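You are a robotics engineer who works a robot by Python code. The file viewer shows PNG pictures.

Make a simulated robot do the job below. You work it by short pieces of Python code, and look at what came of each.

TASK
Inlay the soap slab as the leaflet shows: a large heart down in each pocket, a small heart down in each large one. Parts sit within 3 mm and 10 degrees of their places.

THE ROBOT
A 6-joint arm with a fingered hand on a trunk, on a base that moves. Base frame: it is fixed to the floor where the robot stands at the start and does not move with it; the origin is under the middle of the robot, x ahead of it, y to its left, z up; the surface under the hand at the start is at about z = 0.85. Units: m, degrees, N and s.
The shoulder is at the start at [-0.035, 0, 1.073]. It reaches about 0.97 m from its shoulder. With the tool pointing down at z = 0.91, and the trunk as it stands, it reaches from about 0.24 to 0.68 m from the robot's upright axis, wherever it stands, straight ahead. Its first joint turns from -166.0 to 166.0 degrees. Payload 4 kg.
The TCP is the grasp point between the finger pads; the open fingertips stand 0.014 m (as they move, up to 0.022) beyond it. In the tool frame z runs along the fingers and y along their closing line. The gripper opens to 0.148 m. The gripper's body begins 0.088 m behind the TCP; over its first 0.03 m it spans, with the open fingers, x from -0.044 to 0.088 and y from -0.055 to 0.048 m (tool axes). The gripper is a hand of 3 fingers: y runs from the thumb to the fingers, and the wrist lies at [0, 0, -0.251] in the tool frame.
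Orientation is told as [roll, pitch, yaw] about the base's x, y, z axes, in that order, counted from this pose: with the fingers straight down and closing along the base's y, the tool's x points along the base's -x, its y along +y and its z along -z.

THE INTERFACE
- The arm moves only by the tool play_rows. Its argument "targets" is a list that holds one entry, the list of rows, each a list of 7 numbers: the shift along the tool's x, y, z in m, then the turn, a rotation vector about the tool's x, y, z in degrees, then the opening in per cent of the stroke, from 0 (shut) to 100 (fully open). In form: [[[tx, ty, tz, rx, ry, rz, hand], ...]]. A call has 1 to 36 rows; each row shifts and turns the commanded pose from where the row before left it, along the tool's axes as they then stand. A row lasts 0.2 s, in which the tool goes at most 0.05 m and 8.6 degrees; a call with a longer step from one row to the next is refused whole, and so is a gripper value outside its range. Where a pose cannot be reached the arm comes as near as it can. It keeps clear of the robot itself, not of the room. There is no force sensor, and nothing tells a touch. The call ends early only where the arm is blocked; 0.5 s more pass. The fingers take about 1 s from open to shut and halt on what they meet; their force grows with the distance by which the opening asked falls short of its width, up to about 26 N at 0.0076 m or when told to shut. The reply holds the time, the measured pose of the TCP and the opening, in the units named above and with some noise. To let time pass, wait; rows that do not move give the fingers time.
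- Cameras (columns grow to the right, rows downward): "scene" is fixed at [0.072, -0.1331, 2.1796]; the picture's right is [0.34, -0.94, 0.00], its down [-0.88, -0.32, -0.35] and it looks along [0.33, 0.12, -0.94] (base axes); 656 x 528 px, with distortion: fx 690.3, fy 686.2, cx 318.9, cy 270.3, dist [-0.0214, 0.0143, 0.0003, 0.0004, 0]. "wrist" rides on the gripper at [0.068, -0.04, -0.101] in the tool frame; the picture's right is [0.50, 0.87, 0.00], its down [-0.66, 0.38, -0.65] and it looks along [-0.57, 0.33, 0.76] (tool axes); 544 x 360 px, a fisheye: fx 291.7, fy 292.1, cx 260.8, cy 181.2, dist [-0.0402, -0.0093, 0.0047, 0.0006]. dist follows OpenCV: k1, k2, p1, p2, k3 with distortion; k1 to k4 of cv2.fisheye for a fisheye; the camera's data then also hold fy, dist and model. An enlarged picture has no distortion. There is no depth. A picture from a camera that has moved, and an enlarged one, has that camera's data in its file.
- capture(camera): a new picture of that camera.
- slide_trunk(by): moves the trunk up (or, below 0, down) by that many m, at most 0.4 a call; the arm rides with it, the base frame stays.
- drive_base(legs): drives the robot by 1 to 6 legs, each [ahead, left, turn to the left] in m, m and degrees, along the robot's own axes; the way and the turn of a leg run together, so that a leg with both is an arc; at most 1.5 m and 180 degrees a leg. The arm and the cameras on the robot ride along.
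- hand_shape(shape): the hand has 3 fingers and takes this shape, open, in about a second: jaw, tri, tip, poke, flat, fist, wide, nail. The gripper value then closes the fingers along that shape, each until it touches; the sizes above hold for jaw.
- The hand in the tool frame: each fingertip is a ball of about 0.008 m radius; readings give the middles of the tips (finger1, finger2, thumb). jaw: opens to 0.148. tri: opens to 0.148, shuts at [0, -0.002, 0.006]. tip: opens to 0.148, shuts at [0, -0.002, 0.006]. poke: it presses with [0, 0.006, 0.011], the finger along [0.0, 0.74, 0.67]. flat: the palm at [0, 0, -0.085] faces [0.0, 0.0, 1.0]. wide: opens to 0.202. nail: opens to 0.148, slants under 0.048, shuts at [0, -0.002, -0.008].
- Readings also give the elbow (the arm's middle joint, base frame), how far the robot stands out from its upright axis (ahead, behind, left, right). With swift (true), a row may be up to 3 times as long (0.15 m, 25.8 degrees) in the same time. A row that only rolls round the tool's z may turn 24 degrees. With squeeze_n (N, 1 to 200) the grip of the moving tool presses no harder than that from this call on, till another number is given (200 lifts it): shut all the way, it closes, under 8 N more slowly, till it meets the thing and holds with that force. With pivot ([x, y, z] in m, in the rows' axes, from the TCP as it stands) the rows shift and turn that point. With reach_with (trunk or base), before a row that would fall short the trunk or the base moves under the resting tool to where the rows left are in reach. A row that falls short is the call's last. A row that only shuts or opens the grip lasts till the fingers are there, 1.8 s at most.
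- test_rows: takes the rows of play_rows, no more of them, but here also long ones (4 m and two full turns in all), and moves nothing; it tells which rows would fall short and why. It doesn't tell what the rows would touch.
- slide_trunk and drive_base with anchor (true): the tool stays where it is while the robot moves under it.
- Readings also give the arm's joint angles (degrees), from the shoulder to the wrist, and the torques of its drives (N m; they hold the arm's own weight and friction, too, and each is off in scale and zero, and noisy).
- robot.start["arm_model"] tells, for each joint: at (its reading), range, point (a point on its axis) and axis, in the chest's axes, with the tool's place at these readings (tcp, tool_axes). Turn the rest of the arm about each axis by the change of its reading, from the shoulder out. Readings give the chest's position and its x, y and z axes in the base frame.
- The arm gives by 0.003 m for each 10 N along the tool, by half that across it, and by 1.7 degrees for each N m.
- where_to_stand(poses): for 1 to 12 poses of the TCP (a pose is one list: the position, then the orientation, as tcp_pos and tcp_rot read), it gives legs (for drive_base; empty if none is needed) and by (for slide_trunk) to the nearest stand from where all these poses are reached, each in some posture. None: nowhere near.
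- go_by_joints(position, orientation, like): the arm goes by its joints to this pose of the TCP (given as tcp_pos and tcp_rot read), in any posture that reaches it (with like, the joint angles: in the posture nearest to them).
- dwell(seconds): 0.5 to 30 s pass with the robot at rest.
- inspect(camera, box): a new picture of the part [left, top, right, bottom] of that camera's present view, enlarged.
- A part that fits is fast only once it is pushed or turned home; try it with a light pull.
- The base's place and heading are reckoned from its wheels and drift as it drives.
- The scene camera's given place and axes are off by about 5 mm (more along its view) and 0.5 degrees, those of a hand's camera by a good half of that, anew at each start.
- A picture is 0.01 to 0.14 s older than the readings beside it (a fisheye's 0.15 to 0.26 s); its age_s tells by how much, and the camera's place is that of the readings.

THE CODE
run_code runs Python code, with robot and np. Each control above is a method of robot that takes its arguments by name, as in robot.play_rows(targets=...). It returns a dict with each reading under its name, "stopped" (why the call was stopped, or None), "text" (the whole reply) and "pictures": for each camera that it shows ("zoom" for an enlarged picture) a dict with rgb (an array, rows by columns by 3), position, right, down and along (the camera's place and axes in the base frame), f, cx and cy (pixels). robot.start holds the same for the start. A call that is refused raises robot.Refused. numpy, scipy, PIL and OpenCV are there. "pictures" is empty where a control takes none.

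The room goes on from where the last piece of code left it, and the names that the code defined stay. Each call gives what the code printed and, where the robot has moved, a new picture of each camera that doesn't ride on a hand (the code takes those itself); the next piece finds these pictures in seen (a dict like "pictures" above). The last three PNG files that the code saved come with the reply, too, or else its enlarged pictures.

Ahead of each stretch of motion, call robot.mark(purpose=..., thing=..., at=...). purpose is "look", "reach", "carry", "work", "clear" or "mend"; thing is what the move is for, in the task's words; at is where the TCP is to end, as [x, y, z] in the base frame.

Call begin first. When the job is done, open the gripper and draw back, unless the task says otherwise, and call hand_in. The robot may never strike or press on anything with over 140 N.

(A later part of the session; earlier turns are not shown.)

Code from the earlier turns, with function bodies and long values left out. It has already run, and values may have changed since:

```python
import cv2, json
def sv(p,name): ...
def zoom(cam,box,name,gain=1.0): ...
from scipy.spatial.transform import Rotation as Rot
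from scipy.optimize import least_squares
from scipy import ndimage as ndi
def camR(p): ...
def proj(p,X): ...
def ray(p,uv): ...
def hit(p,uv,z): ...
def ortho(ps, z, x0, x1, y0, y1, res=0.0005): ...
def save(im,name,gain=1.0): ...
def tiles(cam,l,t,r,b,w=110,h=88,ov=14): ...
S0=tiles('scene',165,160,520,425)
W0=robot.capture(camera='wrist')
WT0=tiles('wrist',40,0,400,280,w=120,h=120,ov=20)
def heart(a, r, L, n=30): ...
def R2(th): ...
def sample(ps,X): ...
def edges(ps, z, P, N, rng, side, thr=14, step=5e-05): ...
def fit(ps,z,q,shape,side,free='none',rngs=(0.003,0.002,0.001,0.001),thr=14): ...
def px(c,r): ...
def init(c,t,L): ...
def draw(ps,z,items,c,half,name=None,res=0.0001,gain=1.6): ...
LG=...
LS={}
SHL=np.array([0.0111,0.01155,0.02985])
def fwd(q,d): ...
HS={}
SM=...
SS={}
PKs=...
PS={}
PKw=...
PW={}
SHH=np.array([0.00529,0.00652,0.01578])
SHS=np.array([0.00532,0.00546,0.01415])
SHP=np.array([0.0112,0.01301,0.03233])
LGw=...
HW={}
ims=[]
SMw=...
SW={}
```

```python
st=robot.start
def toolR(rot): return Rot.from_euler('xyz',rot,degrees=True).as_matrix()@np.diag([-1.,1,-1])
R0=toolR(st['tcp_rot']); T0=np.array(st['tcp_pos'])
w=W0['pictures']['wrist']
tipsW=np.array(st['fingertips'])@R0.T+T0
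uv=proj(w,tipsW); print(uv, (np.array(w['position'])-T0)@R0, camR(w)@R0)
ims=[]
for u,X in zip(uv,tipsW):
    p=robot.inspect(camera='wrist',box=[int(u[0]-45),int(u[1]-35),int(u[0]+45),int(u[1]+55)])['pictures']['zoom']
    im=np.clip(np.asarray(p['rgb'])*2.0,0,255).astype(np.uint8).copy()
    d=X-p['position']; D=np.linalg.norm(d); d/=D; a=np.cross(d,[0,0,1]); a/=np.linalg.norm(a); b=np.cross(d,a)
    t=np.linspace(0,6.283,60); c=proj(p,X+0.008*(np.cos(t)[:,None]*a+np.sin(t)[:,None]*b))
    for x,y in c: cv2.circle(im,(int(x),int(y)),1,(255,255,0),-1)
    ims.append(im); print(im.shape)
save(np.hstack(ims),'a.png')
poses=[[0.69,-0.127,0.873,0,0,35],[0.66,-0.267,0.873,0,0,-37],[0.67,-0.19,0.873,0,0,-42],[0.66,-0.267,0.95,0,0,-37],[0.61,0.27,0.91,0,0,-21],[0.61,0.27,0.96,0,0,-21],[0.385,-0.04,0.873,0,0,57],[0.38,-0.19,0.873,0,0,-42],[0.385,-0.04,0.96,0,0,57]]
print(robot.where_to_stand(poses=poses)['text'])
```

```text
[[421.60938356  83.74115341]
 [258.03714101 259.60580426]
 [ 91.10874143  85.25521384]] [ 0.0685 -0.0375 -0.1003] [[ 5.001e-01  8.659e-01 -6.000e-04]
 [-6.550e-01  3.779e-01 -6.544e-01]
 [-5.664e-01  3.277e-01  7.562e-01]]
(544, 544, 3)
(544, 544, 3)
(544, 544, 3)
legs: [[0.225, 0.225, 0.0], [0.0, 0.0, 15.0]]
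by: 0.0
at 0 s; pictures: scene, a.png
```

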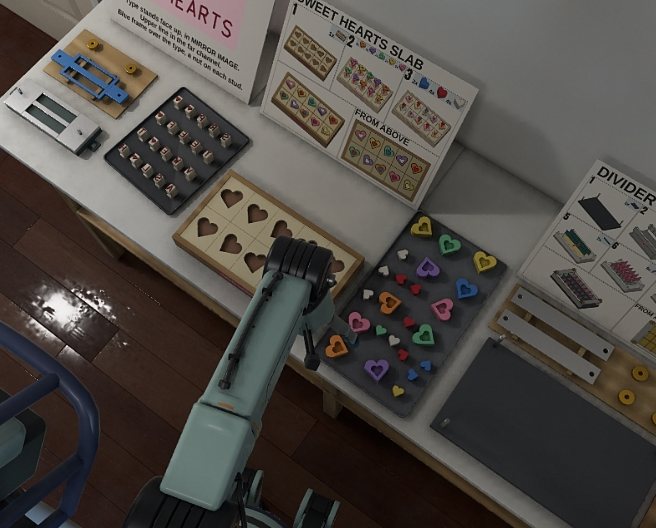

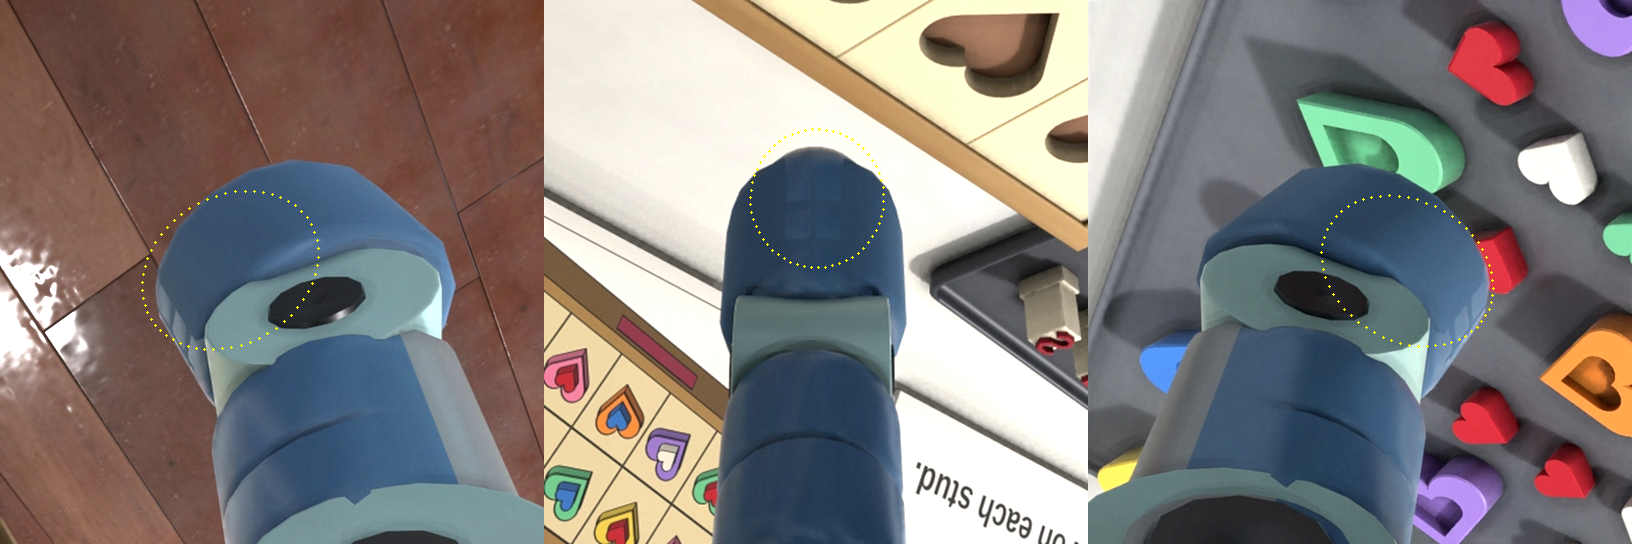

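```python
def mkrow(pa,Ra,pb,Rb,hand):
    return [float(v) for v in Ra.T@(np.asarray(pb)-pa)]+[float(v) for v in np.degrees(Rot.from_matrix(Ra.T@Rb).as_rotvec())]+[float(hand)]
for ps_ in poses:
    r=robot.test_rows(targets=[[mkrow(T0,R0,ps_[:3],toolR(ps_[3:]),50)]])
    print(ps_, r['text'])
for sub in ([0,1,2,3],[0,1,2,3,4,5]):
    print(robot.where_to_stand(poses=[poses[i] for i in sub])['text'])
```

```text
[0.69, -0.127, 0.873, 0, 0, 35] would fall short: row 1 (row 1: the arm is stretched; short by 0.017 m and 1.0 degrees; the last pose is in reach with the trunk moved by 0.05 m; with reach_with the robot looks for a place from which the rows are in reach)
fingertips at the last pose, as now bent (base frame): [[0.608, -0.133, 0.866], [0.725, -0.052, 0.866], [0.737, -0.193, 0.866]]
[0.66, -0.267, 0.873, 0, 0, -37] would fall short: row 1 (row 1: the arm is stretched; short by 0.029 m and 2.0 degrees; no clear posture reaches the last pose from here; it does with the base 0.1 m ahead and 0.0 to the left; it does with the tool turned by [4.0, -30.0, 0.0] degrees about the base axes; with reach_with the robot looks for a place from which the rows are in reach)
fingertips at the last pose, as now bent (base frame): [[0.628, -0.191, 0.866], [0.741, -0.276, 0.866], [0.611, -0.332, 0.866]]
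[0.67, -0.19, 0.873, 0, 0, -42] would fall short: row 1 (row 1: the arm is stretched; short by 0.01 m and 1.0 degrees; the last pose is in reach with the trunk moved by 0.05 m; with reach_with the robot looks for a place from which the rows are in reach)
fingertips at the last pose, as now bent (base frame): [[0.645, -0.111, 0.866], [0.75, -0.206, 0.866], [0.615, -0.25, 0.866]]
[0.66, -0.267, 0.95, 0, 0, -37] would fall short: row 1 (row 1: the arm is stretched; short by 0.038 m and 3.0 degrees; no clear posture reaches the last pose from here; it does with the base 0.1 m ahead and 0.0 to the left; it does with the tool turned by [4.0, -30.0, 0.0] degrees about the base axes; with reach_with the robot looks for a place from which the rows are in reach)
fingertips at the last pose, as now bent (base frame): [[0.628, -0.191, 0.943], [0.741, -0.276, 0.943], [0.611, -0.332, 0.943]]
[0.61, 0.27, 0.91, 0, 0, -21] every row is in reach
fingertips at the last pose, as now bent (base frame): [[0.558, 0.335, 0.903], [0.691, 0.284, 0.903], [0.581, 0.194, 0.903]]
[0.61, 0.27, 0.96, 0, 0, -21] every row is in reach
fingertips at the last pose, as now bent (base frame): [[0.558, 0.335, 0.953], [0.691, 0.284, 0.953], [0.581, 0.194, 0.953]]
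[0.385, -0.04, 0.873, 0, 0, 57] every row is in reach
fingertips at the last pose, as now bent (base frame): [[0.312, -0.076, 0.866], [0.389, 0.043, 0.866], [0.454, -0.084, 0.866]]
[0.38, -0.19, 0.873, 0, 0, -42] every row is in reach
fingertips at the last pose, as now bent (base frame): [[0.355, -0.111, 0.866], [0.46, -0.206, 0.866], [0.325, -0.25, 0.866]]
[0.385, -0.04, 0.96, 0, 0, 57] every row is in reach
fingertips at the last pose, as now bent (base frame): [[0.312, -0.076, 0.953], [0.389, 0.043, 0.953], [0.454, -0.084, 0.953]]
legs: [[0.15, -0.225, 0.0]]
by: 0.0
legs: [[0.225, 0.225, 0.0], [0.0, 0.0, 60.0]]
by: 0.0
at 0 s; pictures: scene
```

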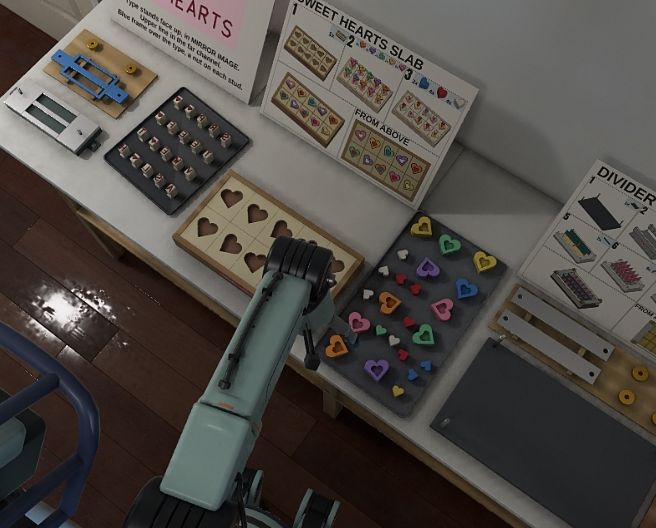

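```python
p1=zoom('scene',[100,300,440,528],'a.png',2.5)
sc=robot.capture(camera='scene')['pictures']['scene']
im=np.clip(np.asarray(sc['rgb'])*2.0,0,255).astype(np.uint8); im=cv2.resize(im,None,fx=2,fy=2,interpolation=cv2.INTER_CUBIC)
for z,col in((0,(255,0,0)),(0.3,(0,255,0))):
  for x in np.arange(-0.1,0.61,0.1):
    for y in np.arange(-0.4,0.41,0.1):
        u=proj(sc,[x,y,z])*2; cv2.circle(im,(int(u[0]),int(u[1])),4 if abs(y)<1e-6 or abs(x)<1e-6 else 2,col,-1)
save(im,'b.png')
w1=zoom('wrist',[280,0,544,260],'c.png',2.2)
```

```text
at 0 s; pictures: a.png, b.png, c.png
```

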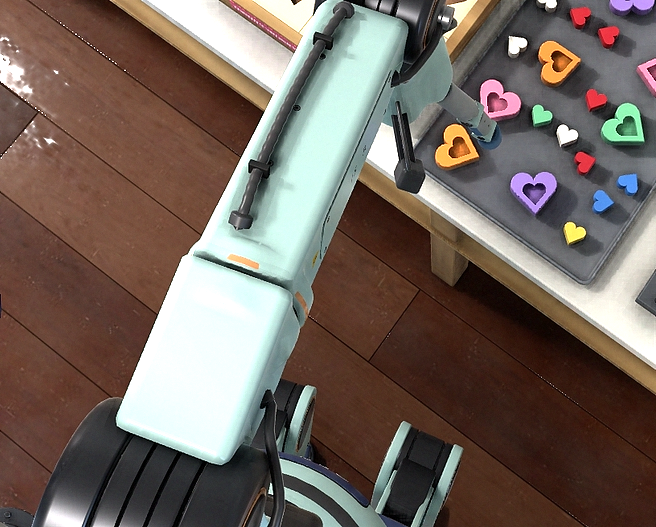

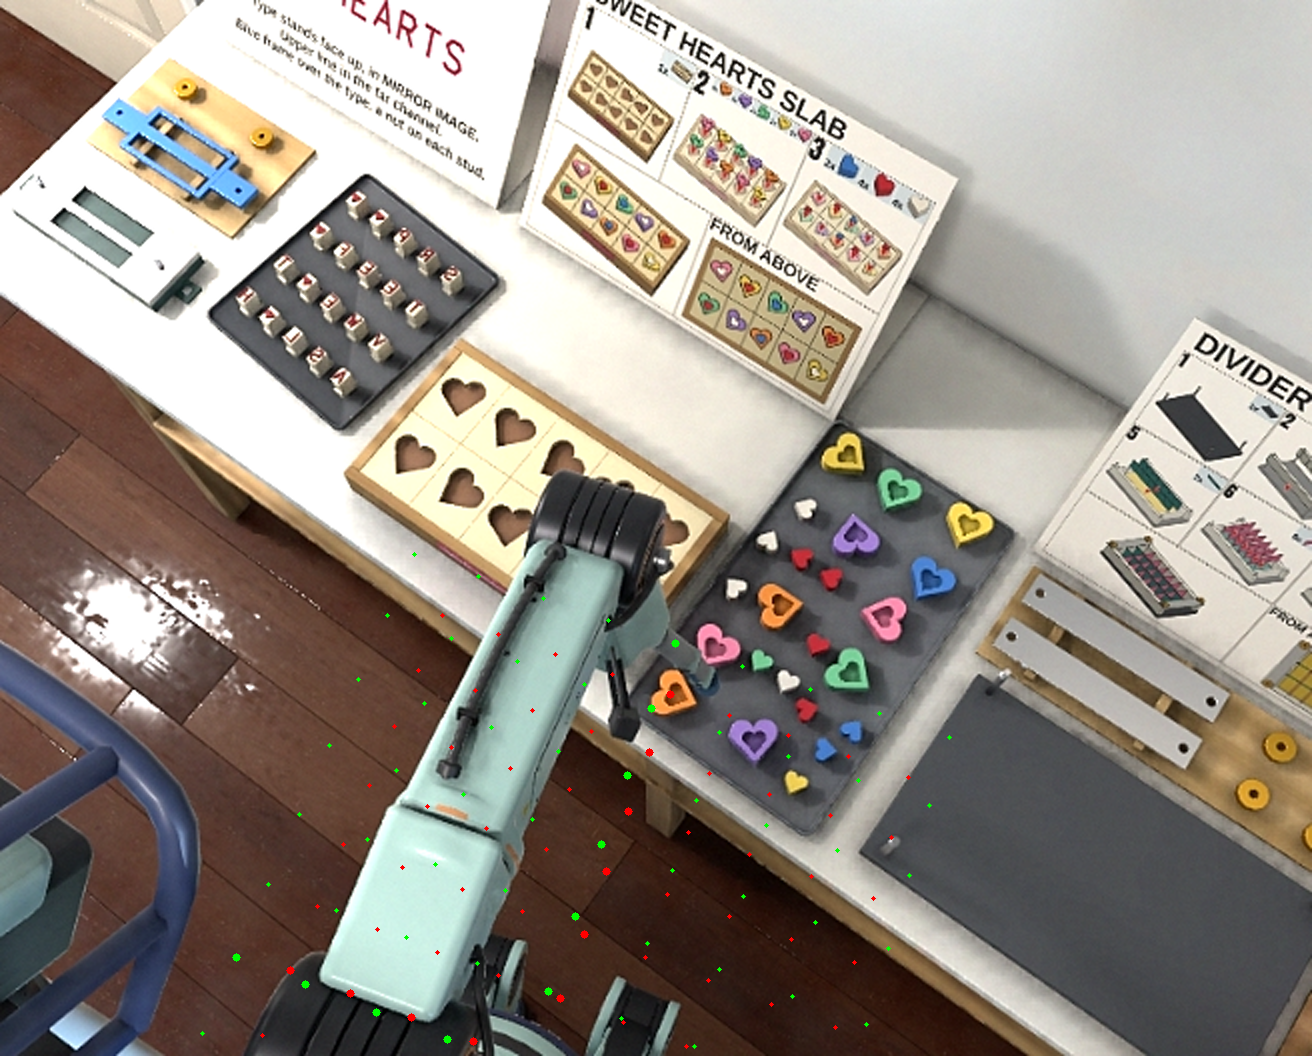

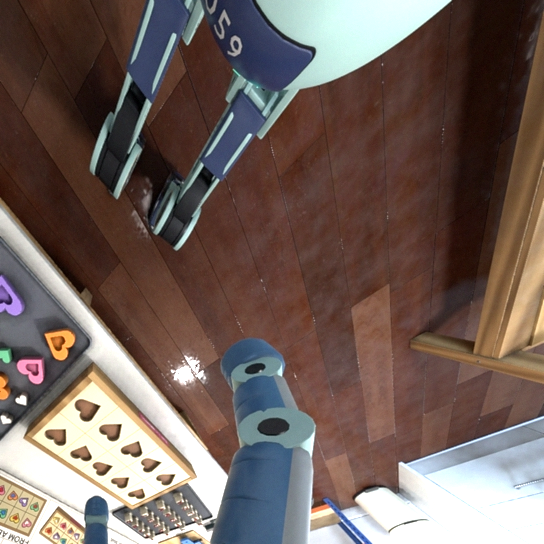

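```python
for k in ('K2','Y1'):
    q0=HS[k]+np.array([-0.0045,0.0135,0])
    q,sh,e,n,E=fit(WT0,0.87,q0,SHH,-1,'scale',rngs=(0.0015,0.001,0.001),thr=10); HW[k]=q; print(k,np.round(sh/SHH,3),e,n,np.round((q-HS[k])[:2]*1e3,1))
def adj(p,v):
    q={k:x for k,x in p.items()}; R=Rot.from_rotvec(v[3:6]).as_matrix()
    q['position']=np.asarray(p['position'])+v[:3]
    for k in('right','down','along'): q[k]=R@np.asarray(p[k])
    return q
def reray(o,Xz,v,z):
    d=(Xz-o)@Rot.from_rotvec(v[3:6]).as_matrix().T; o2=o+v[:3]; return (o2+d*((z-o2[2])/d[...,2])[...,None])[...,:2]
oS=np.array(S0[0]['position']); oW=np.array(WT0[0]['position'])
def res(v):
    r=[]
    for A,B,z,s in((PS,PW,v[12],0.1e-3),(HS,HW,v[13],0.1e-3),(SS,SW,v[14],0.25e-3)):
        for k in A:
            if k in B: r+=list((reray(oS,np.r_[A[k][:2],0.87],v[:6],z)-reray(oW,np.r_[B[k][:2],0.87],v[6:12],z))/s)
    r+=list(v[:3]/[0.005,0.005,0.008])+list(v[3:6]/np.radians(0.5))+list(v[6:9]/0.0027)+list(v[9:12]/np.radians(0.27))
    return np.array(r)
s=least_squares(res,np.r_[np.zeros(12),0.9,0.873,0.873],x_scale=1e-3); v=s.x
C=np.linalg.inv(s.jac.T@s.jac)
print(np.round(v[:3]*1e3,1),np.round(np.degrees(v[3:6]),2),np.round(v[6:9]*1e3,1),np.round(np.degrees(v[9:12]),2),np.round(v[12:],4),np.round(np.sqrt(np.diag(C))[12:]*1e3,1),np.round(s.fun,1))
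V0=v.copy()
WTc=[adj(p,v[6:12]) for p in WT0]; S0c=[adj(p,v[:6]) for p in S0]
zP,zL,zS=v[12:]
for k in('N5','N4','F5'):
    q0=np.r_[reray(oW,np.r_[PW[k][:2],0.87],v[6:12],zP),PW[k][2]]
    q,sh,e,n,E=fit(WTc,zP,q0,SHP*0.977,-1,'all',rngs=(0.001,0.001)); print(k,q,sh*1e3)
for k in('O1','P2'):
    q0=np.r_[reray(oW,np.r_[HW[k][:2],0.87],v[6:12],zL),HW[k][2]]
    q,sh,e,n,E=fit(WTc,zL,q0,SHH,-1,'all',rngs=(0.001,0.001)); print(k,q,sh*1e3)
# overlays of lower outlines
def over(q,shape,zs,pad=18):
    c=proj(w,np.r_[fwd(q,0.008)[:2],zs[0]-0.005])
    p=robot.inspect(camera='wrist',box=[int(c[0]-pad),int(c[1]-pad),int(c[0]+pad),int(c[1]+pad)])['pictures']['zoom']; p=adj(p,V0[6:12])
    im=np.clip(np.asarray(p['rgb'])*2.0,0,255).astype(np.uint8).copy()
    P,_=heart(*shape); P=P@R2(q[2]).T+q[:2]
    for z,col in zip(zs,[(0,255,255),(255,0,0),(0,255,0),(255,255,0)]):
        for x,y in proj(p,np.c_[P,np.full(len(P),z)]): cv2.circle(im,(int(x),int(y)),1,col,-1)
    return im
qp=np.r_[reray(oW,np.r_[PW['F5'][:2],0.87],v[6:12],zP),PW['F5'][2]]
qh=np.r_[reray(oW,np.r_[HW['O1'][:2],0.87],v[6:12],zL),HW['O1'][2]]
qs=np.r_[reray(oW,np.r_[SW['W3'][:2],0.87],v[6:12],zS),SW['W3'][2]]
a=over(qp,SHP*0.977,[zP,zP-0.008,zP-0.012],26); b=over(fwd(qh,-0.0059),SHL,[zL,zL-0.016,zL-0.020],26); c=over(qh,SHH,[zL,zL-0.008,zL-0.012],16); d=over(qs,SHS,[zS,zS-0.016,zS-0.020],16)
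save(np.vstack([np.hstack([a,b]),np.hstack([c,d])]),'a.png')
```

```text
K2 [1.006 1.006 1.006] 0.027106435478925668 90 [-4.2 13.4]
Y1 [0.998 0.998 0.998] 0.08797966819580552 83 [-2.1 13.1]
[1.5 1.2 0.2] [0.47 0.34 0.08] [-0.4 -0.3 -0. ] [-0.24  0.14 -0.02] [0.8973 0.8752 0.8721] [4.3 4.5 4.5] [-0.3 -0.2  0.1 -1.3  0.6 -1.5  0.   0.8  0.3  0.1 -0.4  0.9  1.   0.8
 -0.8  0.8 -0.6  0.4 -0.1  0.1 -0.3 -0.5 -0.4 -0.4 -0.3 -0.3 -0.3  0.
 -0.  -0.1 -0.5  0.   0.   0.3  0.1 -0.1  0.4  0.4  0.6 -0.7  0.6 -0.
  0.4 -0.4  0.3  0.2  0.   0.9  0.7  0.2 -0.2 -0.1 -0.  -0.9  0.5 -0.1]
N5 [0.45635739 0.03800158 2.42182736] [10.98290841 12.74368525 31.54090305]
N4 [0.47584576 0.10247693 2.85958025] [11.02603999 12.74465064 31.51116373]
F5 [0.53849956 0.01772039 2.85901801] [11.00054877 12.71269856 31.56086882]
O1 [ 0.50403451 -0.11111972 -1.13830996] [ 5.23908962  6.44605552 15.5675399 ]
P2 [ 0.36874071 -0.12999887 -2.77010937] [ 5.29106454  6.42871916 15.65007932]
at 0 s; pictures: a.png
```

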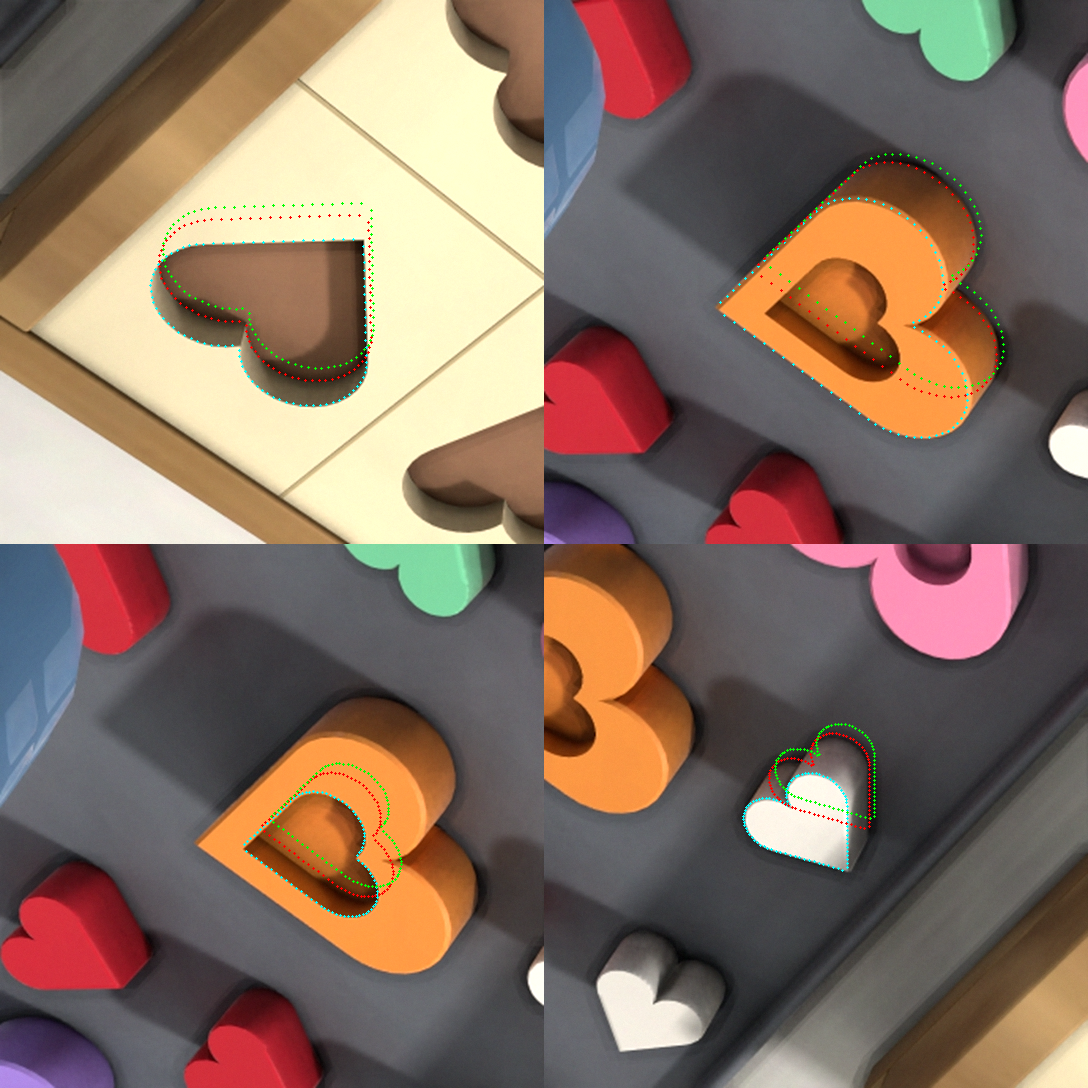

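```python
robot.mark(purpose='reach',thing='large hearts on the tray',at=[0.425,0.005,1.112])
r=robot.drive_base(legs=[[0.08,0,0]]); print(r['text'])
last=r
```

```text
t: 1.4
tcp_pos: [0.424, 0.0053, 1.1115]
tcp_rot: [0.0, 0.0, 0.1]
grip_width: 0.1477
shape: jaw
fingertips: [[0.0711, 0.0409, 0.0063], [-0.0709, 0.041, 0.0064], [0.0001, -0.0827, 0.0054]]
joint angles: [-0.7, -8.9, 0.0, 109.5, -0.1, 69.7, -89.2]
joint torques: [-0.59, -9.01, -0.51, -9.64, -0.07, 0.08, -0.06]
elbow: [0.0865, 0.0014, 1.4476]
trunk travel left (down, up): [-0.225, 0.092]
robot x, y, heading: [0.0752, 0.0011, 0.2]
stands out: [0.429, 0.302, 0.35, 0.26]
chest position: [0.0154, 0.0005, 1.0781]
chest axes: [[0.9856, 0.0013, -0.1692], [-0.0014, 1.0, 0.0], [0.1692, 0.0002, 0.9856]]
at 1 s; pictures: scene
```

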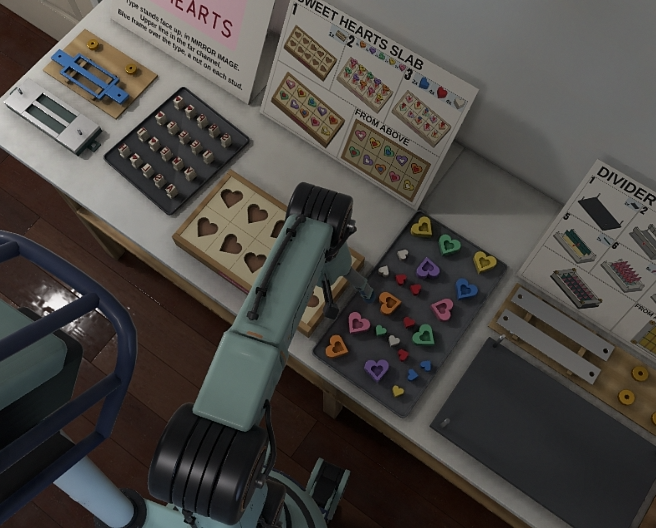

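```python
for i in range(4):
    w=robot.capture(camera='wrist')['pictures']['wrist']; print(w['position'],w['right'],w['along'])
save(w['rgb'],'a.png',1.5)
SHP=np.array([0.0110,0.01273,0.03155]); SHH=np.array([0.00527,0.00646,0.01565]); SHS=np.array([0.00529,0.00544,0.01408]); SHL=np.array([0.0110,0.0115,0.0297])
# world estimates
EST={}
for k in PW: EST[k]=('P',np.r_[reray(oW,np.r_[PW[k][:2],0.87],V0[6:12],zP),PW[k][2]])
for k in HS: EST[k]=('H',np.r_[reray(oS,np.r_[HS[k][:2],0.87],V0[:6],zL),HS[k][2]])
for k in SS: EST['s'+k]=('S',np.r_[reray(oS,np.r_[SS[k][:2],0.87],V0[:6],zS),SS[k][2]])
ZZ={'P':zP,'H':zL,'S':zS}; SHAPE={'P':SHP,'H':SHH,'S':SHS}; SIDE={'P':-1,'H':-1,'S':1}
def zoomon(w,q,shape,z,pad=0.006,corr=None):
    P,_=heart(shape[0],shape[1]+pad,shape[2]+1.5*pad); P=P@R2(q[2]).T+q[:2]
    wc=w if corr is None else corr(w)
    uv=proj(wc,np.c_[P,np.full(len(P),z)]); lo=uv.min(0); hi=uv.max(0); c=(lo+hi)/2; h=max((hi-lo).max()/2,20)
    if c[0]<15 or c[0]>529 or c[1]<15 or c[1]>345: return None
    box=[int(max(c[0]-h,0)),int(max(c[1]-h,0)),int(min(c[0]+h+1,544)),int(min(c[1]+h+1,360))]
    p=robot.inspect(camera='wrist',box=box)['pictures']['zoom']
    return p
WT1=tiles('wrist',40,0,420,260,w=120,h=120,ov=20)
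print(WT1[0]['position'],WT1[-1]['position'])
WT1c=[adj(p,V0[6:12]) for p in WT1]
O1_={}
for k,(t,q0) in EST.items():
    q,sh,e,n,E=fit(WT1c,ZZ[t],q0,SHAPE[t],SIDE[t],'scale',rngs=(0.003,0.0015,0.001,0.001) if t=='P' else (0.002,0.0015,0.001,0.001),thr=10)
    print(k,np.round((q-q0)[:2]*1e3,1),round(np.degrees(q[2]-q0[2]),1),round(sh[0]/SHAPE[t][0],3),round(e,3),n); O1_[k]=(q,sh,e,n)
```

```text
[ 0.3559 -0.0344  1.2126] [-0.5003  0.8659  0.    ] [ 0.565   0.3265 -0.7578]
[ 0.3559 -0.0344  1.2126] [-0.5003  0.8659  0.    ] [ 0.565   0.3265 -0.7578]
[ 0.3559 -0.0344  1.2126] [-0.5003  0.8659  0.    ] [ 0.565   0.3265 -0.7578]
[ 0.3559 -0.0344  1.2126] [-0.5003  0.8659  0.    ] [ 0.565   0.3265 -0.7578]
[ 0.3559 -0.0344  1.2126] [ 0.3559 -0.0344  1.2126]
F1 [-0.7 -3.4] 0.0 0.988 0.055 89
F2 [-0.6 -2.9] -0.1 0.991 0.06 90
F3 [-0.5 -2.5] 0.1 0.993 0.034 90
F4 [-0.5 -2. ] -0.1 0.993 0.026 90
F5 [-0.4 -1.5] -0.0 0.994 0.033 90
N1 [ 0.  -3.1] -0.3 0.992 0.057 89
N2 [ 0.1 -2.7] -0.1 0.991 0.039 90
N3 [ 0.  -2.2] -0.1 0.994 0.029 90
N4 [ 0.1 -1.8] -0.2 0.995 0.03 90
N5 [ 0.  -1.5] -0.1 0.996 0.024 90
Y1 [-1.6 -1.2] -0.0 0.986 0.068 86
G1 [0. 0.] 0.0 1.0 9 2
Y2 [-1.6 -0.6] -0.1 0.991 0.048 74
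P1 [-1.1 -0.9] -0.4 0.986 0.047 50
B [-1.1 -0.7] 0.0 0.991 0.047 70
K1 [-0.7 -0.8] -0.2 0.994 0.041 90
O1 [-0.4 -1. ] 0.0 0.99 0.028 90
G2 [-0.5 -0.9] -0.1 0.995 0.054 90
K2 [-0.2 -1.1] -0.2 0.994 0.029 90
O2 [ 0. -1.] -0.1 0.997 0.019 90
P2 [0. 0.] 0.0 1.0 9 0
sW1 [-1.  -1.1] -0.1 1.003 0.063 88
sW2 [-0.7 -1.1] -0.0 0.995 0.041 82
sR1 [-0.7 -1. ] 0.6 0.999 0.076 90
sR2 [-0.7 -0.9] 1.0 1.0 0.098 76
sW3 [-0.3 -1.1] -0.3 1.0 0.049 83
sR3 [-0.5 -0.9] -0.4 1.008 0.091 83
sg [-0.3 -1. ] -0.2 1.008 0.051 87
sW4 [-0.4 -0.9] -0.0 1.019 0.066 87
sR4 [-0.4 -1. ] -0.6 1.007 0.057 84
sB1 [0. 0.] 0.0 1.0 9 0
sB2 [0. 0.] 0.0 1.0 9 0
sy [0. 0.] 0.0 1.0 9 0
at 1 s; pictures: a.png
```

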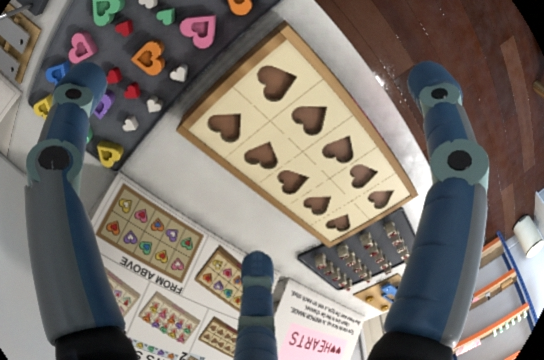

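```python
CAMP=np.array([0.068,-0.04,-0.101])
_w=W0['pictures']['wrist']
CAMR=np.array([[0.5,0.8660254,0],[0,0,0],[0,0,0]]); 
al=-CAMP/np.linalg.norm(CAMP); print('al',al)
CAMR=camR(_w)@toolR([0,0,0]); print(CAMR)
# nominal camera axes in tool frame (rows: right, down, along)
tilt=np.arctan2(np.hypot(*CAMR[2,:2]),CAMR[2,2]); print(np.degrees(tilt))
def camaxes(t):
    rt=np.array([0.5,np.sqrt(3)/2,0]); a=np.array([-np.sqrt(3)/2*np.sin(t),0.5*np.sin(t),np.cos(t)]); return np.array([rt,np.cross(a,rt),a])
CAMR=camaxes(tilt)
def tool_from(p):
    R=Rot.from_matrix(camR(p).T@CAMR).as_matrix(); return np.asarray(p['position'])-R@CAMP,R
def rot_of(R): return Rot.from_matrix(R@np.diag([-1.,1,-1])).as_euler('xyz',degrees=True)
pT,RT=tool_from(w); print(pT,rot_of(RT))
CMD={'p':pT.copy(),'yaw':0.1,'hand':100.0}
def prof(n,ramp=2.5):
    # smooth trapezoid 0..1 sampled at n rows
    t=np.linspace(0,n,n*20+1); r=min(ramp,n/2)
    v=np.minimum(1,np.minimum(t,n-t)/r); v=0.5-0.5*np.cos(np.pi*v); s=np.cumsum(v); s=(s-s[0])/(s[-1]-s[0]); return s[::20]
def nrows(amount,vmax,ramp=2.5,nmin=2):
    n=nmin
    while np.diff(prof(n,ramp)).max()*amount>vmax: n+=1
    return n
def win(N,a,n,ramp=2.5):
    s=np.ones(N+1); s[:a]=0; s[a:a+n+1]=prof(n,ramp); return s
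def path(p1,yaw1,hand1=None,ztop=None,lead=3,tail=1,vxy=0.042,vz=0.025,handwin=None):
    p0=CMD['p'];p1=np.array(p1,float); y0=CMD['yaw']; h0=CMD['hand']; hand1=h0 if hand1 is None else hand1
    nh=max(nrows(np.linalg.norm((p1-p0)[:2]),vxy),nrows(abs(yaw1-y0),8.4))
    if ztop is None:
        nh=max(nh,nrows(np.linalg.norm(p1-p0),vxy)); N=nh; s=win(N,0,nh); P=p0+(p1-p0)*s[:,None]; sh=s
    else:
        nu=nrows(abs(ztop-p0[2]),vz,nmin=4); nd=nrows(abs(ztop-p1[2]),vz,nmin=4)
        N=max(lead+nh+tail,nu+nd); nh=N-lead-tail
        s=win(N,lead,nh); P=p0+(p1-p0)*s[:,None]
        P[:,2]=p0[2]+(ztop-p0[2])*win(N,0,nu)+(p1[2]-ztop)*win(N,N-nd,nd); sh=s
    return P,y0+(yaw1-y0)*s,h0+(hand1-h0)*sh
def torows(P,Y,Hd):
    return [mkrow(P[i],toolR([0,0,Y[i]]),P[i+1],toolR([0,0,Y[i+1]]),Hd[i+1]) for i in range(len(P)-1)]
LOG=[]
def play(P,Y,Hd,**kw):
    global last
    rows=torows(P,Y,Hd)
    r=robot.play_rows(targets=[rows],**kw); last=r
    CMD.update(p=np.array(P[-1]),yaw=float(Y[-1]),hand=float(Hd[-1]))
    LOG.append((dict(CMD),{k:v for k,v in r.items() if k not in('pictures','text')}))
    print('t',r['t'],'rows',len(rows),'stopped',r['stopped'],'cmd',np.round(CMD['p'],4),round(CMD['yaw'],1),'tcp',r['tcp_pos'],r['tcp_rot'],'grip',r['grip_width'])
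    if r['stopped']: raise RuntimeError(r['text'])
    return r
def pct(m): return m/0.148*100
q=fwd(O1_['K2'][0],0.0014); yaw=np.degrees(q[2])-210
P,Y,Hd=path([q[0],q[1],0.925],yaw,pct(0.046))
# finger narrowing finishes early so that the open hand never sweeps low
Hd=100+(pct(0.046)-100)*win(len(P)-1,0,6,1.5)
print(np.round(np.c_[P,Y,Hd],3))
print(robot.test_rows(targets=[torows(P,Y,Hd)])['text'])
robot.mark(purpose='reach',thing='large pink heart',at=[float(q[0]),float(q[1]),0.877])
r=play(P,Y,Hd); print(r['text'])
w=robot.capture(camera='wrist')['pictures']['wrist']; save(cv2.resize(np.asarray(w['rgb']),None,fx=2,fy=2,interpolation=cv2.INTER_CUBIC),'a.png',1.5)
pT,RT=tool_from(w); print(pT,rot_of(RT))
```

```text
al [-0.53058653  0.31210973  0.78807706]
[[ 5.001e-01  8.659e-01 -6.000e-04]
 [-6.550e-01  3.779e-01 -6.544e-01]
 [-5.664e-01  3.277e-01  7.562e-01]]
40.87081458098416
[0.4236724  0.00550179 1.11140835] [-0.06688135  0.12239017  0.01666454]
[[ 4.2400e-01  6.0000e-03  1.1110e+00  1.0000e-01  1.0000e+02]
 [ 4.2400e-01  4.0000e-03  1.1080e+00 -8.6800e-01  9.5219e+01]
 [ 4.2600e-01 -3.0000e-03  1.0890e+00 -5.7610e+00  8.0473e+01]
 [ 4.2800e-01 -1.4000e-02  1.0610e+00 -1.3088e+01  6.5158e+01]
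 [ 4.3100e-01 -2.5000e-02  1.0320e+00 -2.0518e+01  4.9842e+01]
 [ 4.3400e-01 -3.6000e-02  1.0030e+00 -2.7947e+01  3.5288e+01]
 [ 4.3700e-01 -4.8000e-02  9.7400e-01 -3.5377e+01  3.1081e+01]
 [ 4.3900e-01 -5.8000e-02  9.4600e-01 -4.2669e+01  3.1081e+01]
 [ 4.4100e-01 -6.5000e-02  9.2800e-01 -4.7353e+01  3.1081e+01]
 [ 4.4100e-01 -6.7000e-02  9.2500e-01 -4.8193e+01  3.1081e+01]]
every row is in reach
fingertips at the last pose, as now bent (base frame): [[0.425, 0.013, 0.92], [0.519, -0.093, 0.92], [0.38, -0.122, 0.92]]
t 3.6 rows 9 stopped None cmd [ 0.4412 -0.0667  0.925 ] -48.2 tcp [0.4432, -0.0675, 0.9251] [-0.1, 0.4, -48.3] grip 0.0464
t: 3.6
tcp_pos: [0.4432, -0.0675, 0.9251]
tcp_rot: [-0.1, 0.4, -48.3]
grip_width: 0.0464
shape: jaw
fingertips: [[0.019, 0.0117, 0.0026], [-0.019, 0.0111, 0.0031], [-0.0005, -0.031, 0.0045]]
joint angles: [10.4, 8.8, 0.0, 121.6, 2.8, 40.4, -54.0]
joint torques: [-0.41, -13.4, -0.51, -6.98, -0.15, -0.02, -0.08]
elbow: [0.1983, -0.0152, 1.4132]
joints allow a turn about the tool's z of: [220.0, -120.0]
trunk travel left (down, up): [-0.225, 0.092]
robot x, y, heading: [0.0756, 0.0011, 0.2]
stands out: [0.429, 0.302, 0.35, 0.26]
chest position: [0.0153, 0.0005, 1.078]
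chest axes: [[0.9857, 0.0014, -0.1686], [-0.0014, 1.0, 0.0001], [0.1686, 0.0002, 0.9857]]
[ 0.44241812 -0.06728188  0.92555583] [ -0.1070858    0.39772233 -48.23782582]
at 4 s; pictures: scene, a.png
```

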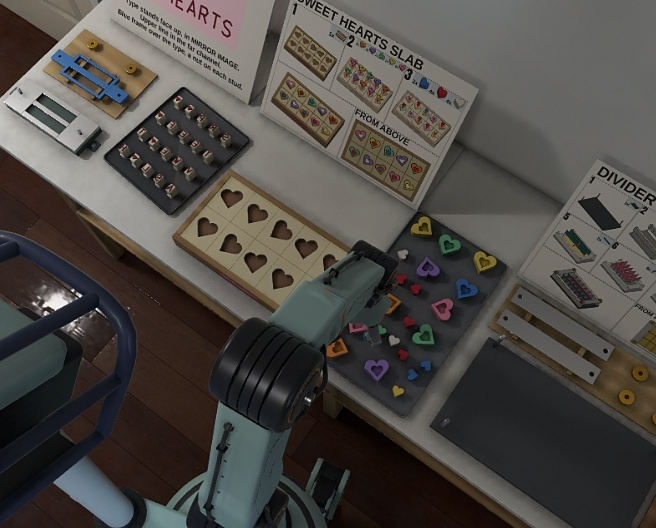

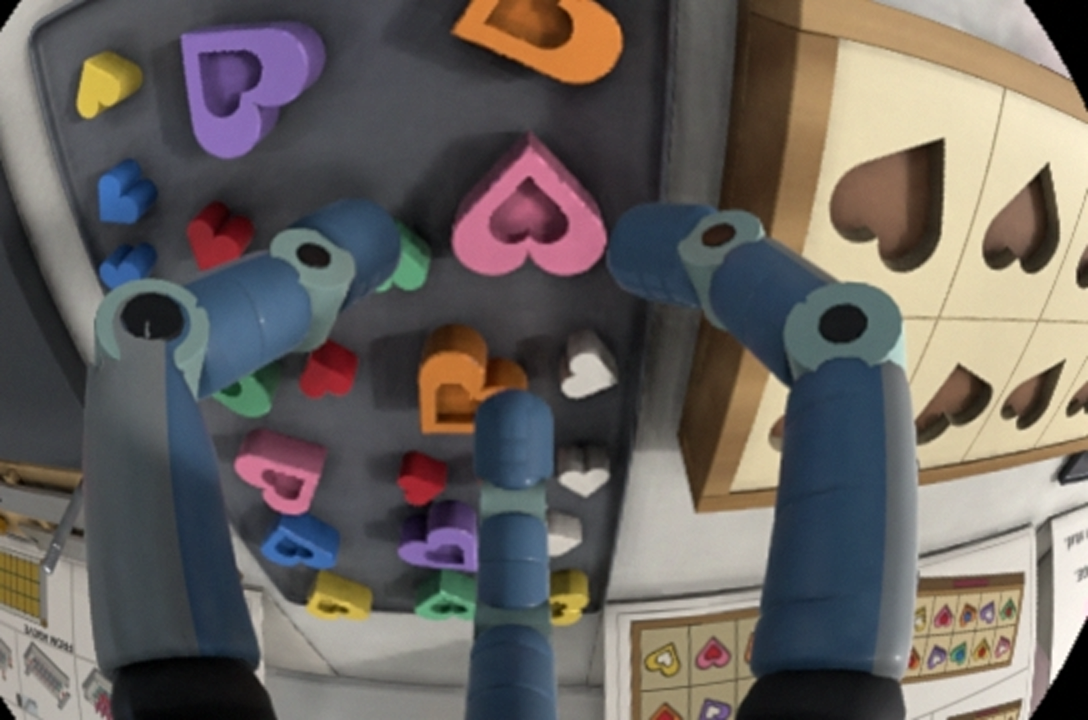

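```python
print(robot.test_rows(targets=[[[0,0,0,0,0,0,CMD['hand']]]])['text'])
w=robot.capture(camera='wrist')['pictures']['wrist']
pT,RT=tool_from(w); print(pT,rot_of(RT),w['age_s'])
def tipview(tips,box,name,gain=1.8):
    p=robot.inspect(camera='wrist',box=box)['pictures']['zoom']; pT,RT=tool_from(p)
    im=np.clip(np.asarray(p['rgb'])*gain,0,255).astype(np.uint8).copy()
    for X in np.array(tips)@RT.T+pT:
        d=X-p['position']; d/=np.linalg.norm(d); a=np.cross(d,[0,0,1]); a/=np.linalg.norm(a); b=np.cross(d,a)
        t=np.linspace(0,6.283,60); c=proj(p,X+0.008*(np.cos(t)[:,None]*a+np.sin(t)[:,None]*b))
        for x,y in c: cv2.circle(im,(int(x),int(y)),1,(255,255,0),-1)
    save(cv2.resize(im,None,fx=2,fy=2,interpolation=cv2.INTER_CUBIC),name); return p
tipview(last['fingertips'],[130,40,390,300],'a.png')
zoom('scene',[320,270,430,370],'b.png',2.0)
```

```text
every row is in reach
fingertips at the last pose, as now bent (base frame): [[0.437, -0.046, 0.923], [0.462, -0.074, 0.923], [0.418, -0.088, 0.922]]
[ 0.44241812 -0.06728188  0.92555583] [ -0.1070858    0.39772233 -48.23782582] 0.236
at 4 s; pictures: scene, a.png, b.png
```

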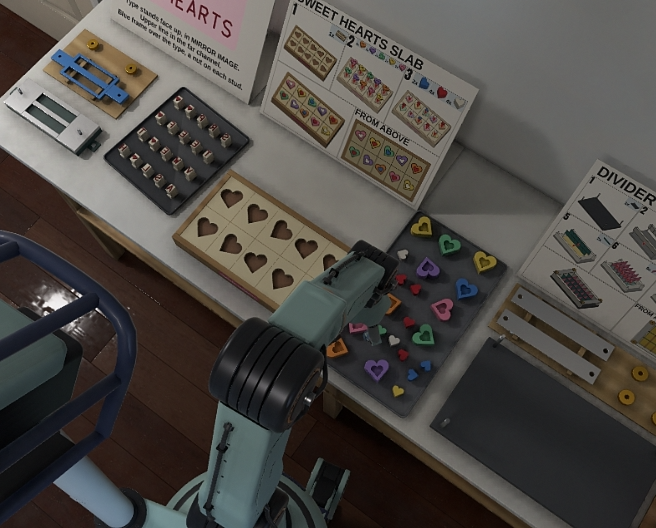

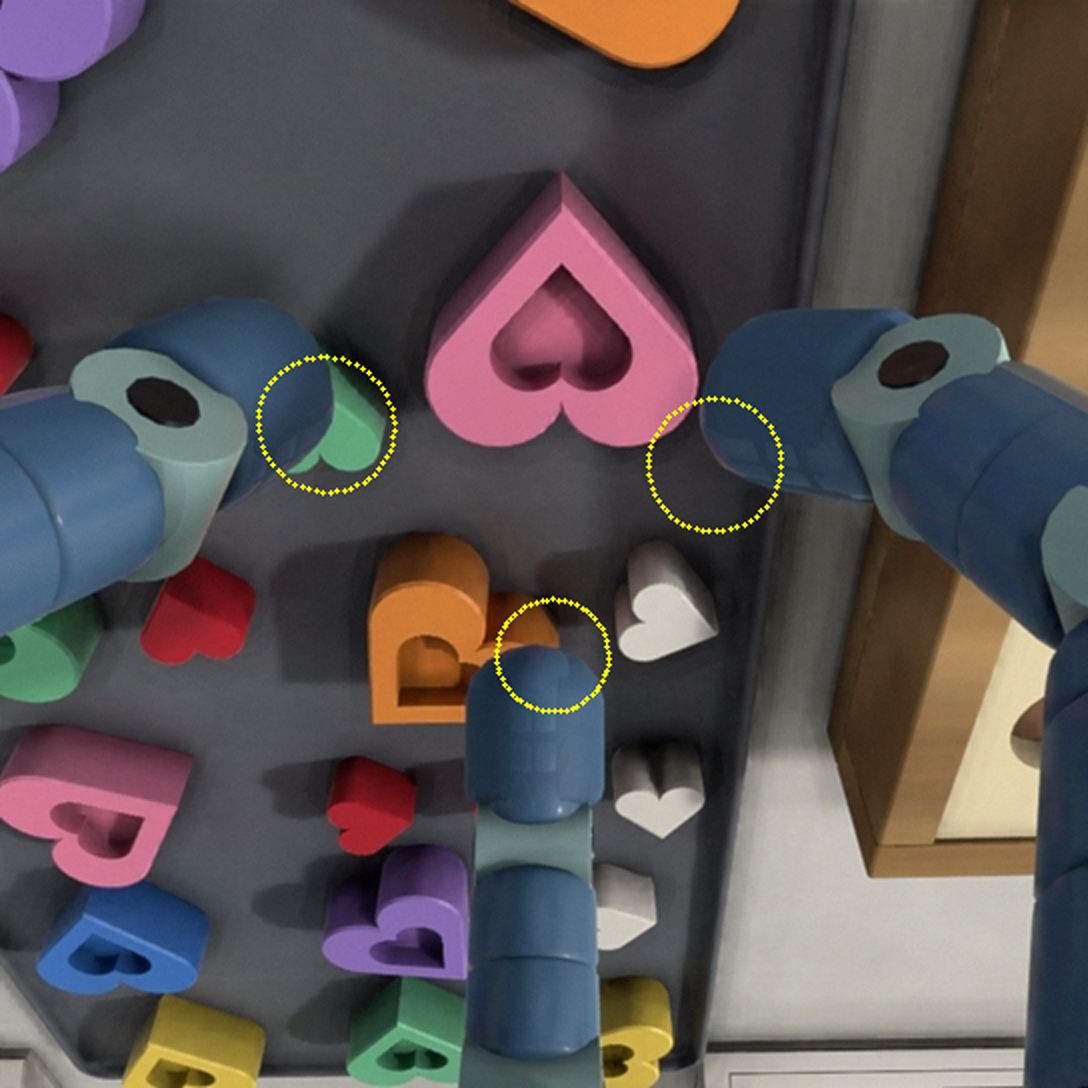

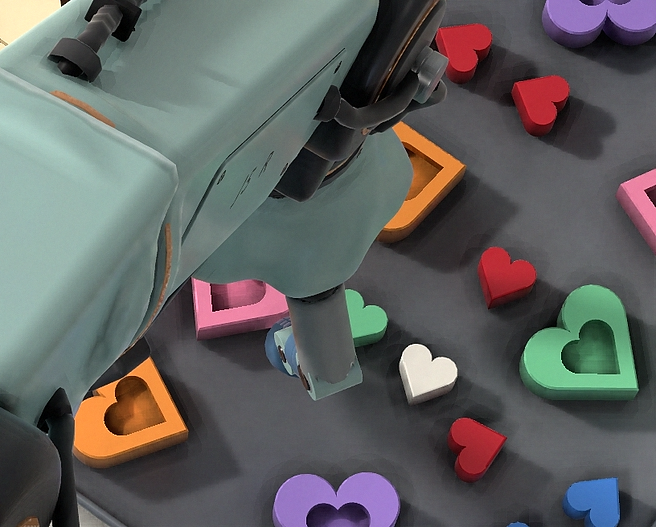

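```python
def fingerplane(ps,ang,off,tips=None,res=0.00015,rr=(-0.005,0.11),zz=(-0.07,0.025),gain=2.0,corr=None):
    pT,RT=tool_from(ps[0]); e=np.array([np.cos(np.radians(ang)),np.sin(np.radians(ang)),0]); n=np.array([-e[1],e[0],0]); n*=np.sign(n@CAMP)
    if corr: ps=[corr(p) for p in ps]
    r=np.arange(*rr,res); z=np.arange(*zz,res)
    X=r[None,:,None]*e+z[:,None,None]*np.array([0,0,1.])+off*n
    C,ok=sample(ps,X@RT.T+pT); im=np.clip(C*gain,0,255).astype(np.uint8).copy()
    for rv in np.arange(0,rr[1],0.01): cv2.line(im,(int((rv-rr[0])/res),0),(int((rv-rr[0])/res),im.shape[0]),(255,255,255) if rv else (255,0,0),1)
    for zv in np.arange(-0.07,0.021,0.01): cv2.line(im,(0,int((zv-zz[0])/res)),(im.shape[1],int((zv-zz[0])/res)),(255,255,255) if abs(zv)>1e-6 else (255,0,0),1)
    if tips is not None: cv2.circle(im,(int((np.dot(tips,e)-rr[0])/res),int((tips[2]-zz[0])/res)),int(0.008/res),(255,255,0),2)
    return im
WT2=tiles('wrist',20,0,520,300,w=140,h=140,ov=20); w2=w; tips2=last['fingertips']
w0=W0['pictures']['wrist']; tips0=robot.start['fingertips']
A=np.hstack([fingerplane([w0],-90,0,tips0[2]),fingerplane([w0],30,0,tips0[0])])
B=np.hstack([fingerplane(WT2,-90,0,tips2[2]),fingerplane(WT2,30,0,tips2[0])])
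save(np.vstack([A,B]),'a.png')
```

```text
at 4 s; pictures: a.png
```

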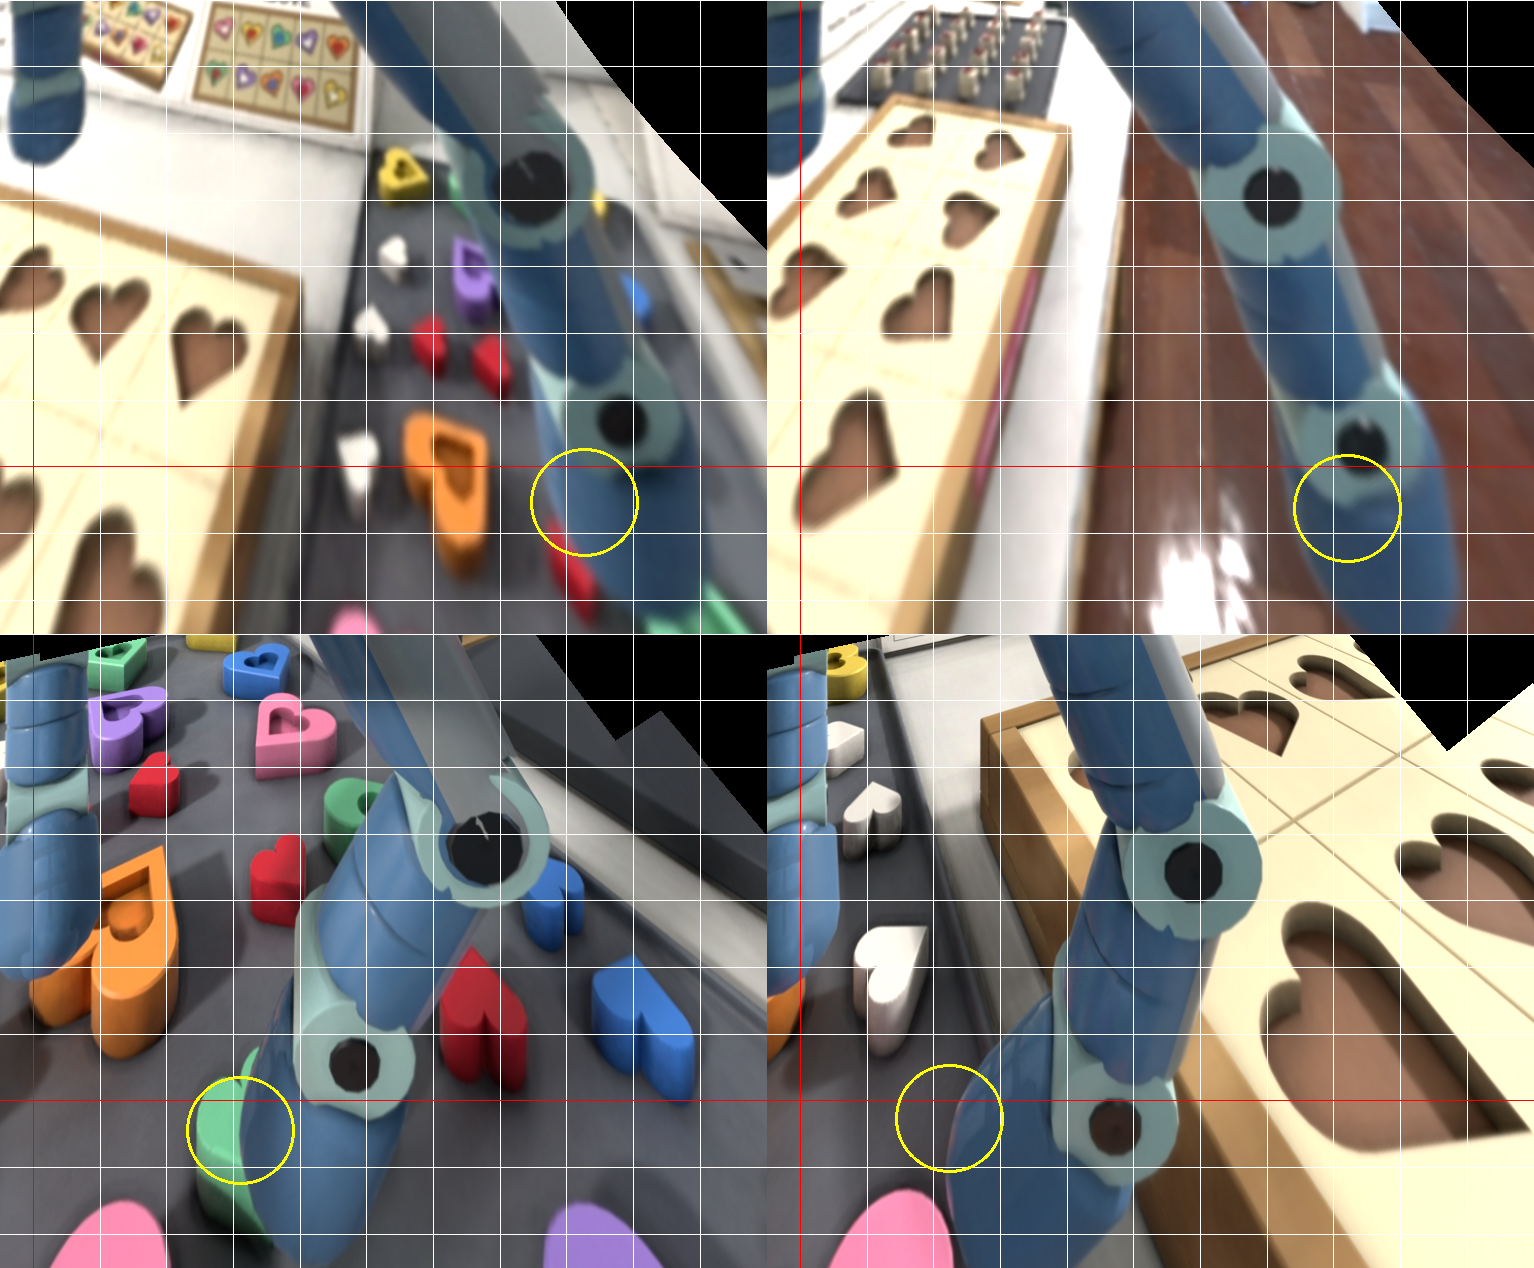

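```python
r=robot.dwell(seconds=0.5); print(r['text']); last=r
w3=robot.capture(camera='wrist')['pictures']['wrist']
pT,RT=tool_from(w3); print(pT,rot_of(RT),w3['age_s'])
d=np.abs(np.asarray(w3['rgb']).astype(float)-np.asarray(w2['rgb'])); save(cv2.resize(d*4,None,fx=2,fy=2),'b.png')
tipview(last['fingertips'],[130,40,390,300],'a.png')
```

```text
t: 4.1
tcp_pos: [0.4432, -0.0674, 0.9254]
tcp_rot: [-0.1, 0.4, -48.2]
grip_width: 0.045
shape: jaw
fingertips: [[0.0259, 0.015, 0.0057], [-0.0266, 0.0146, 0.0066], [0.0001, -0.0305, 0.0052]]
joint angles: [10.4, 8.7, 0.0, 121.6, 2.8, 40.4, -54.1]
joint torques: [-0.35, -13.25, -0.67, -7.19, -0.06, 0.04, -0.06]
elbow: [0.1983, -0.0152, 1.4132]
trunk travel left (down, up): [-0.225, 0.092]
robot x, y, heading: [0.0756, 0.0011, 0.2]
stands out: [0.432, 0.302, 0.35, 0.26]
chest position: [0.0153, 0.0005, 1.078]
chest axes: [[0.9857, 0.0014, -0.1686], [-0.0014, 1.0, 0.0], [0.1686, 0.0002, 0.9857]]
[ 0.44242433 -0.06714013  0.92582412] [ -0.09845691   0.34472213 -48.15973333] 0.248
at 4 s; pictures: scene, b.png, a.png
```

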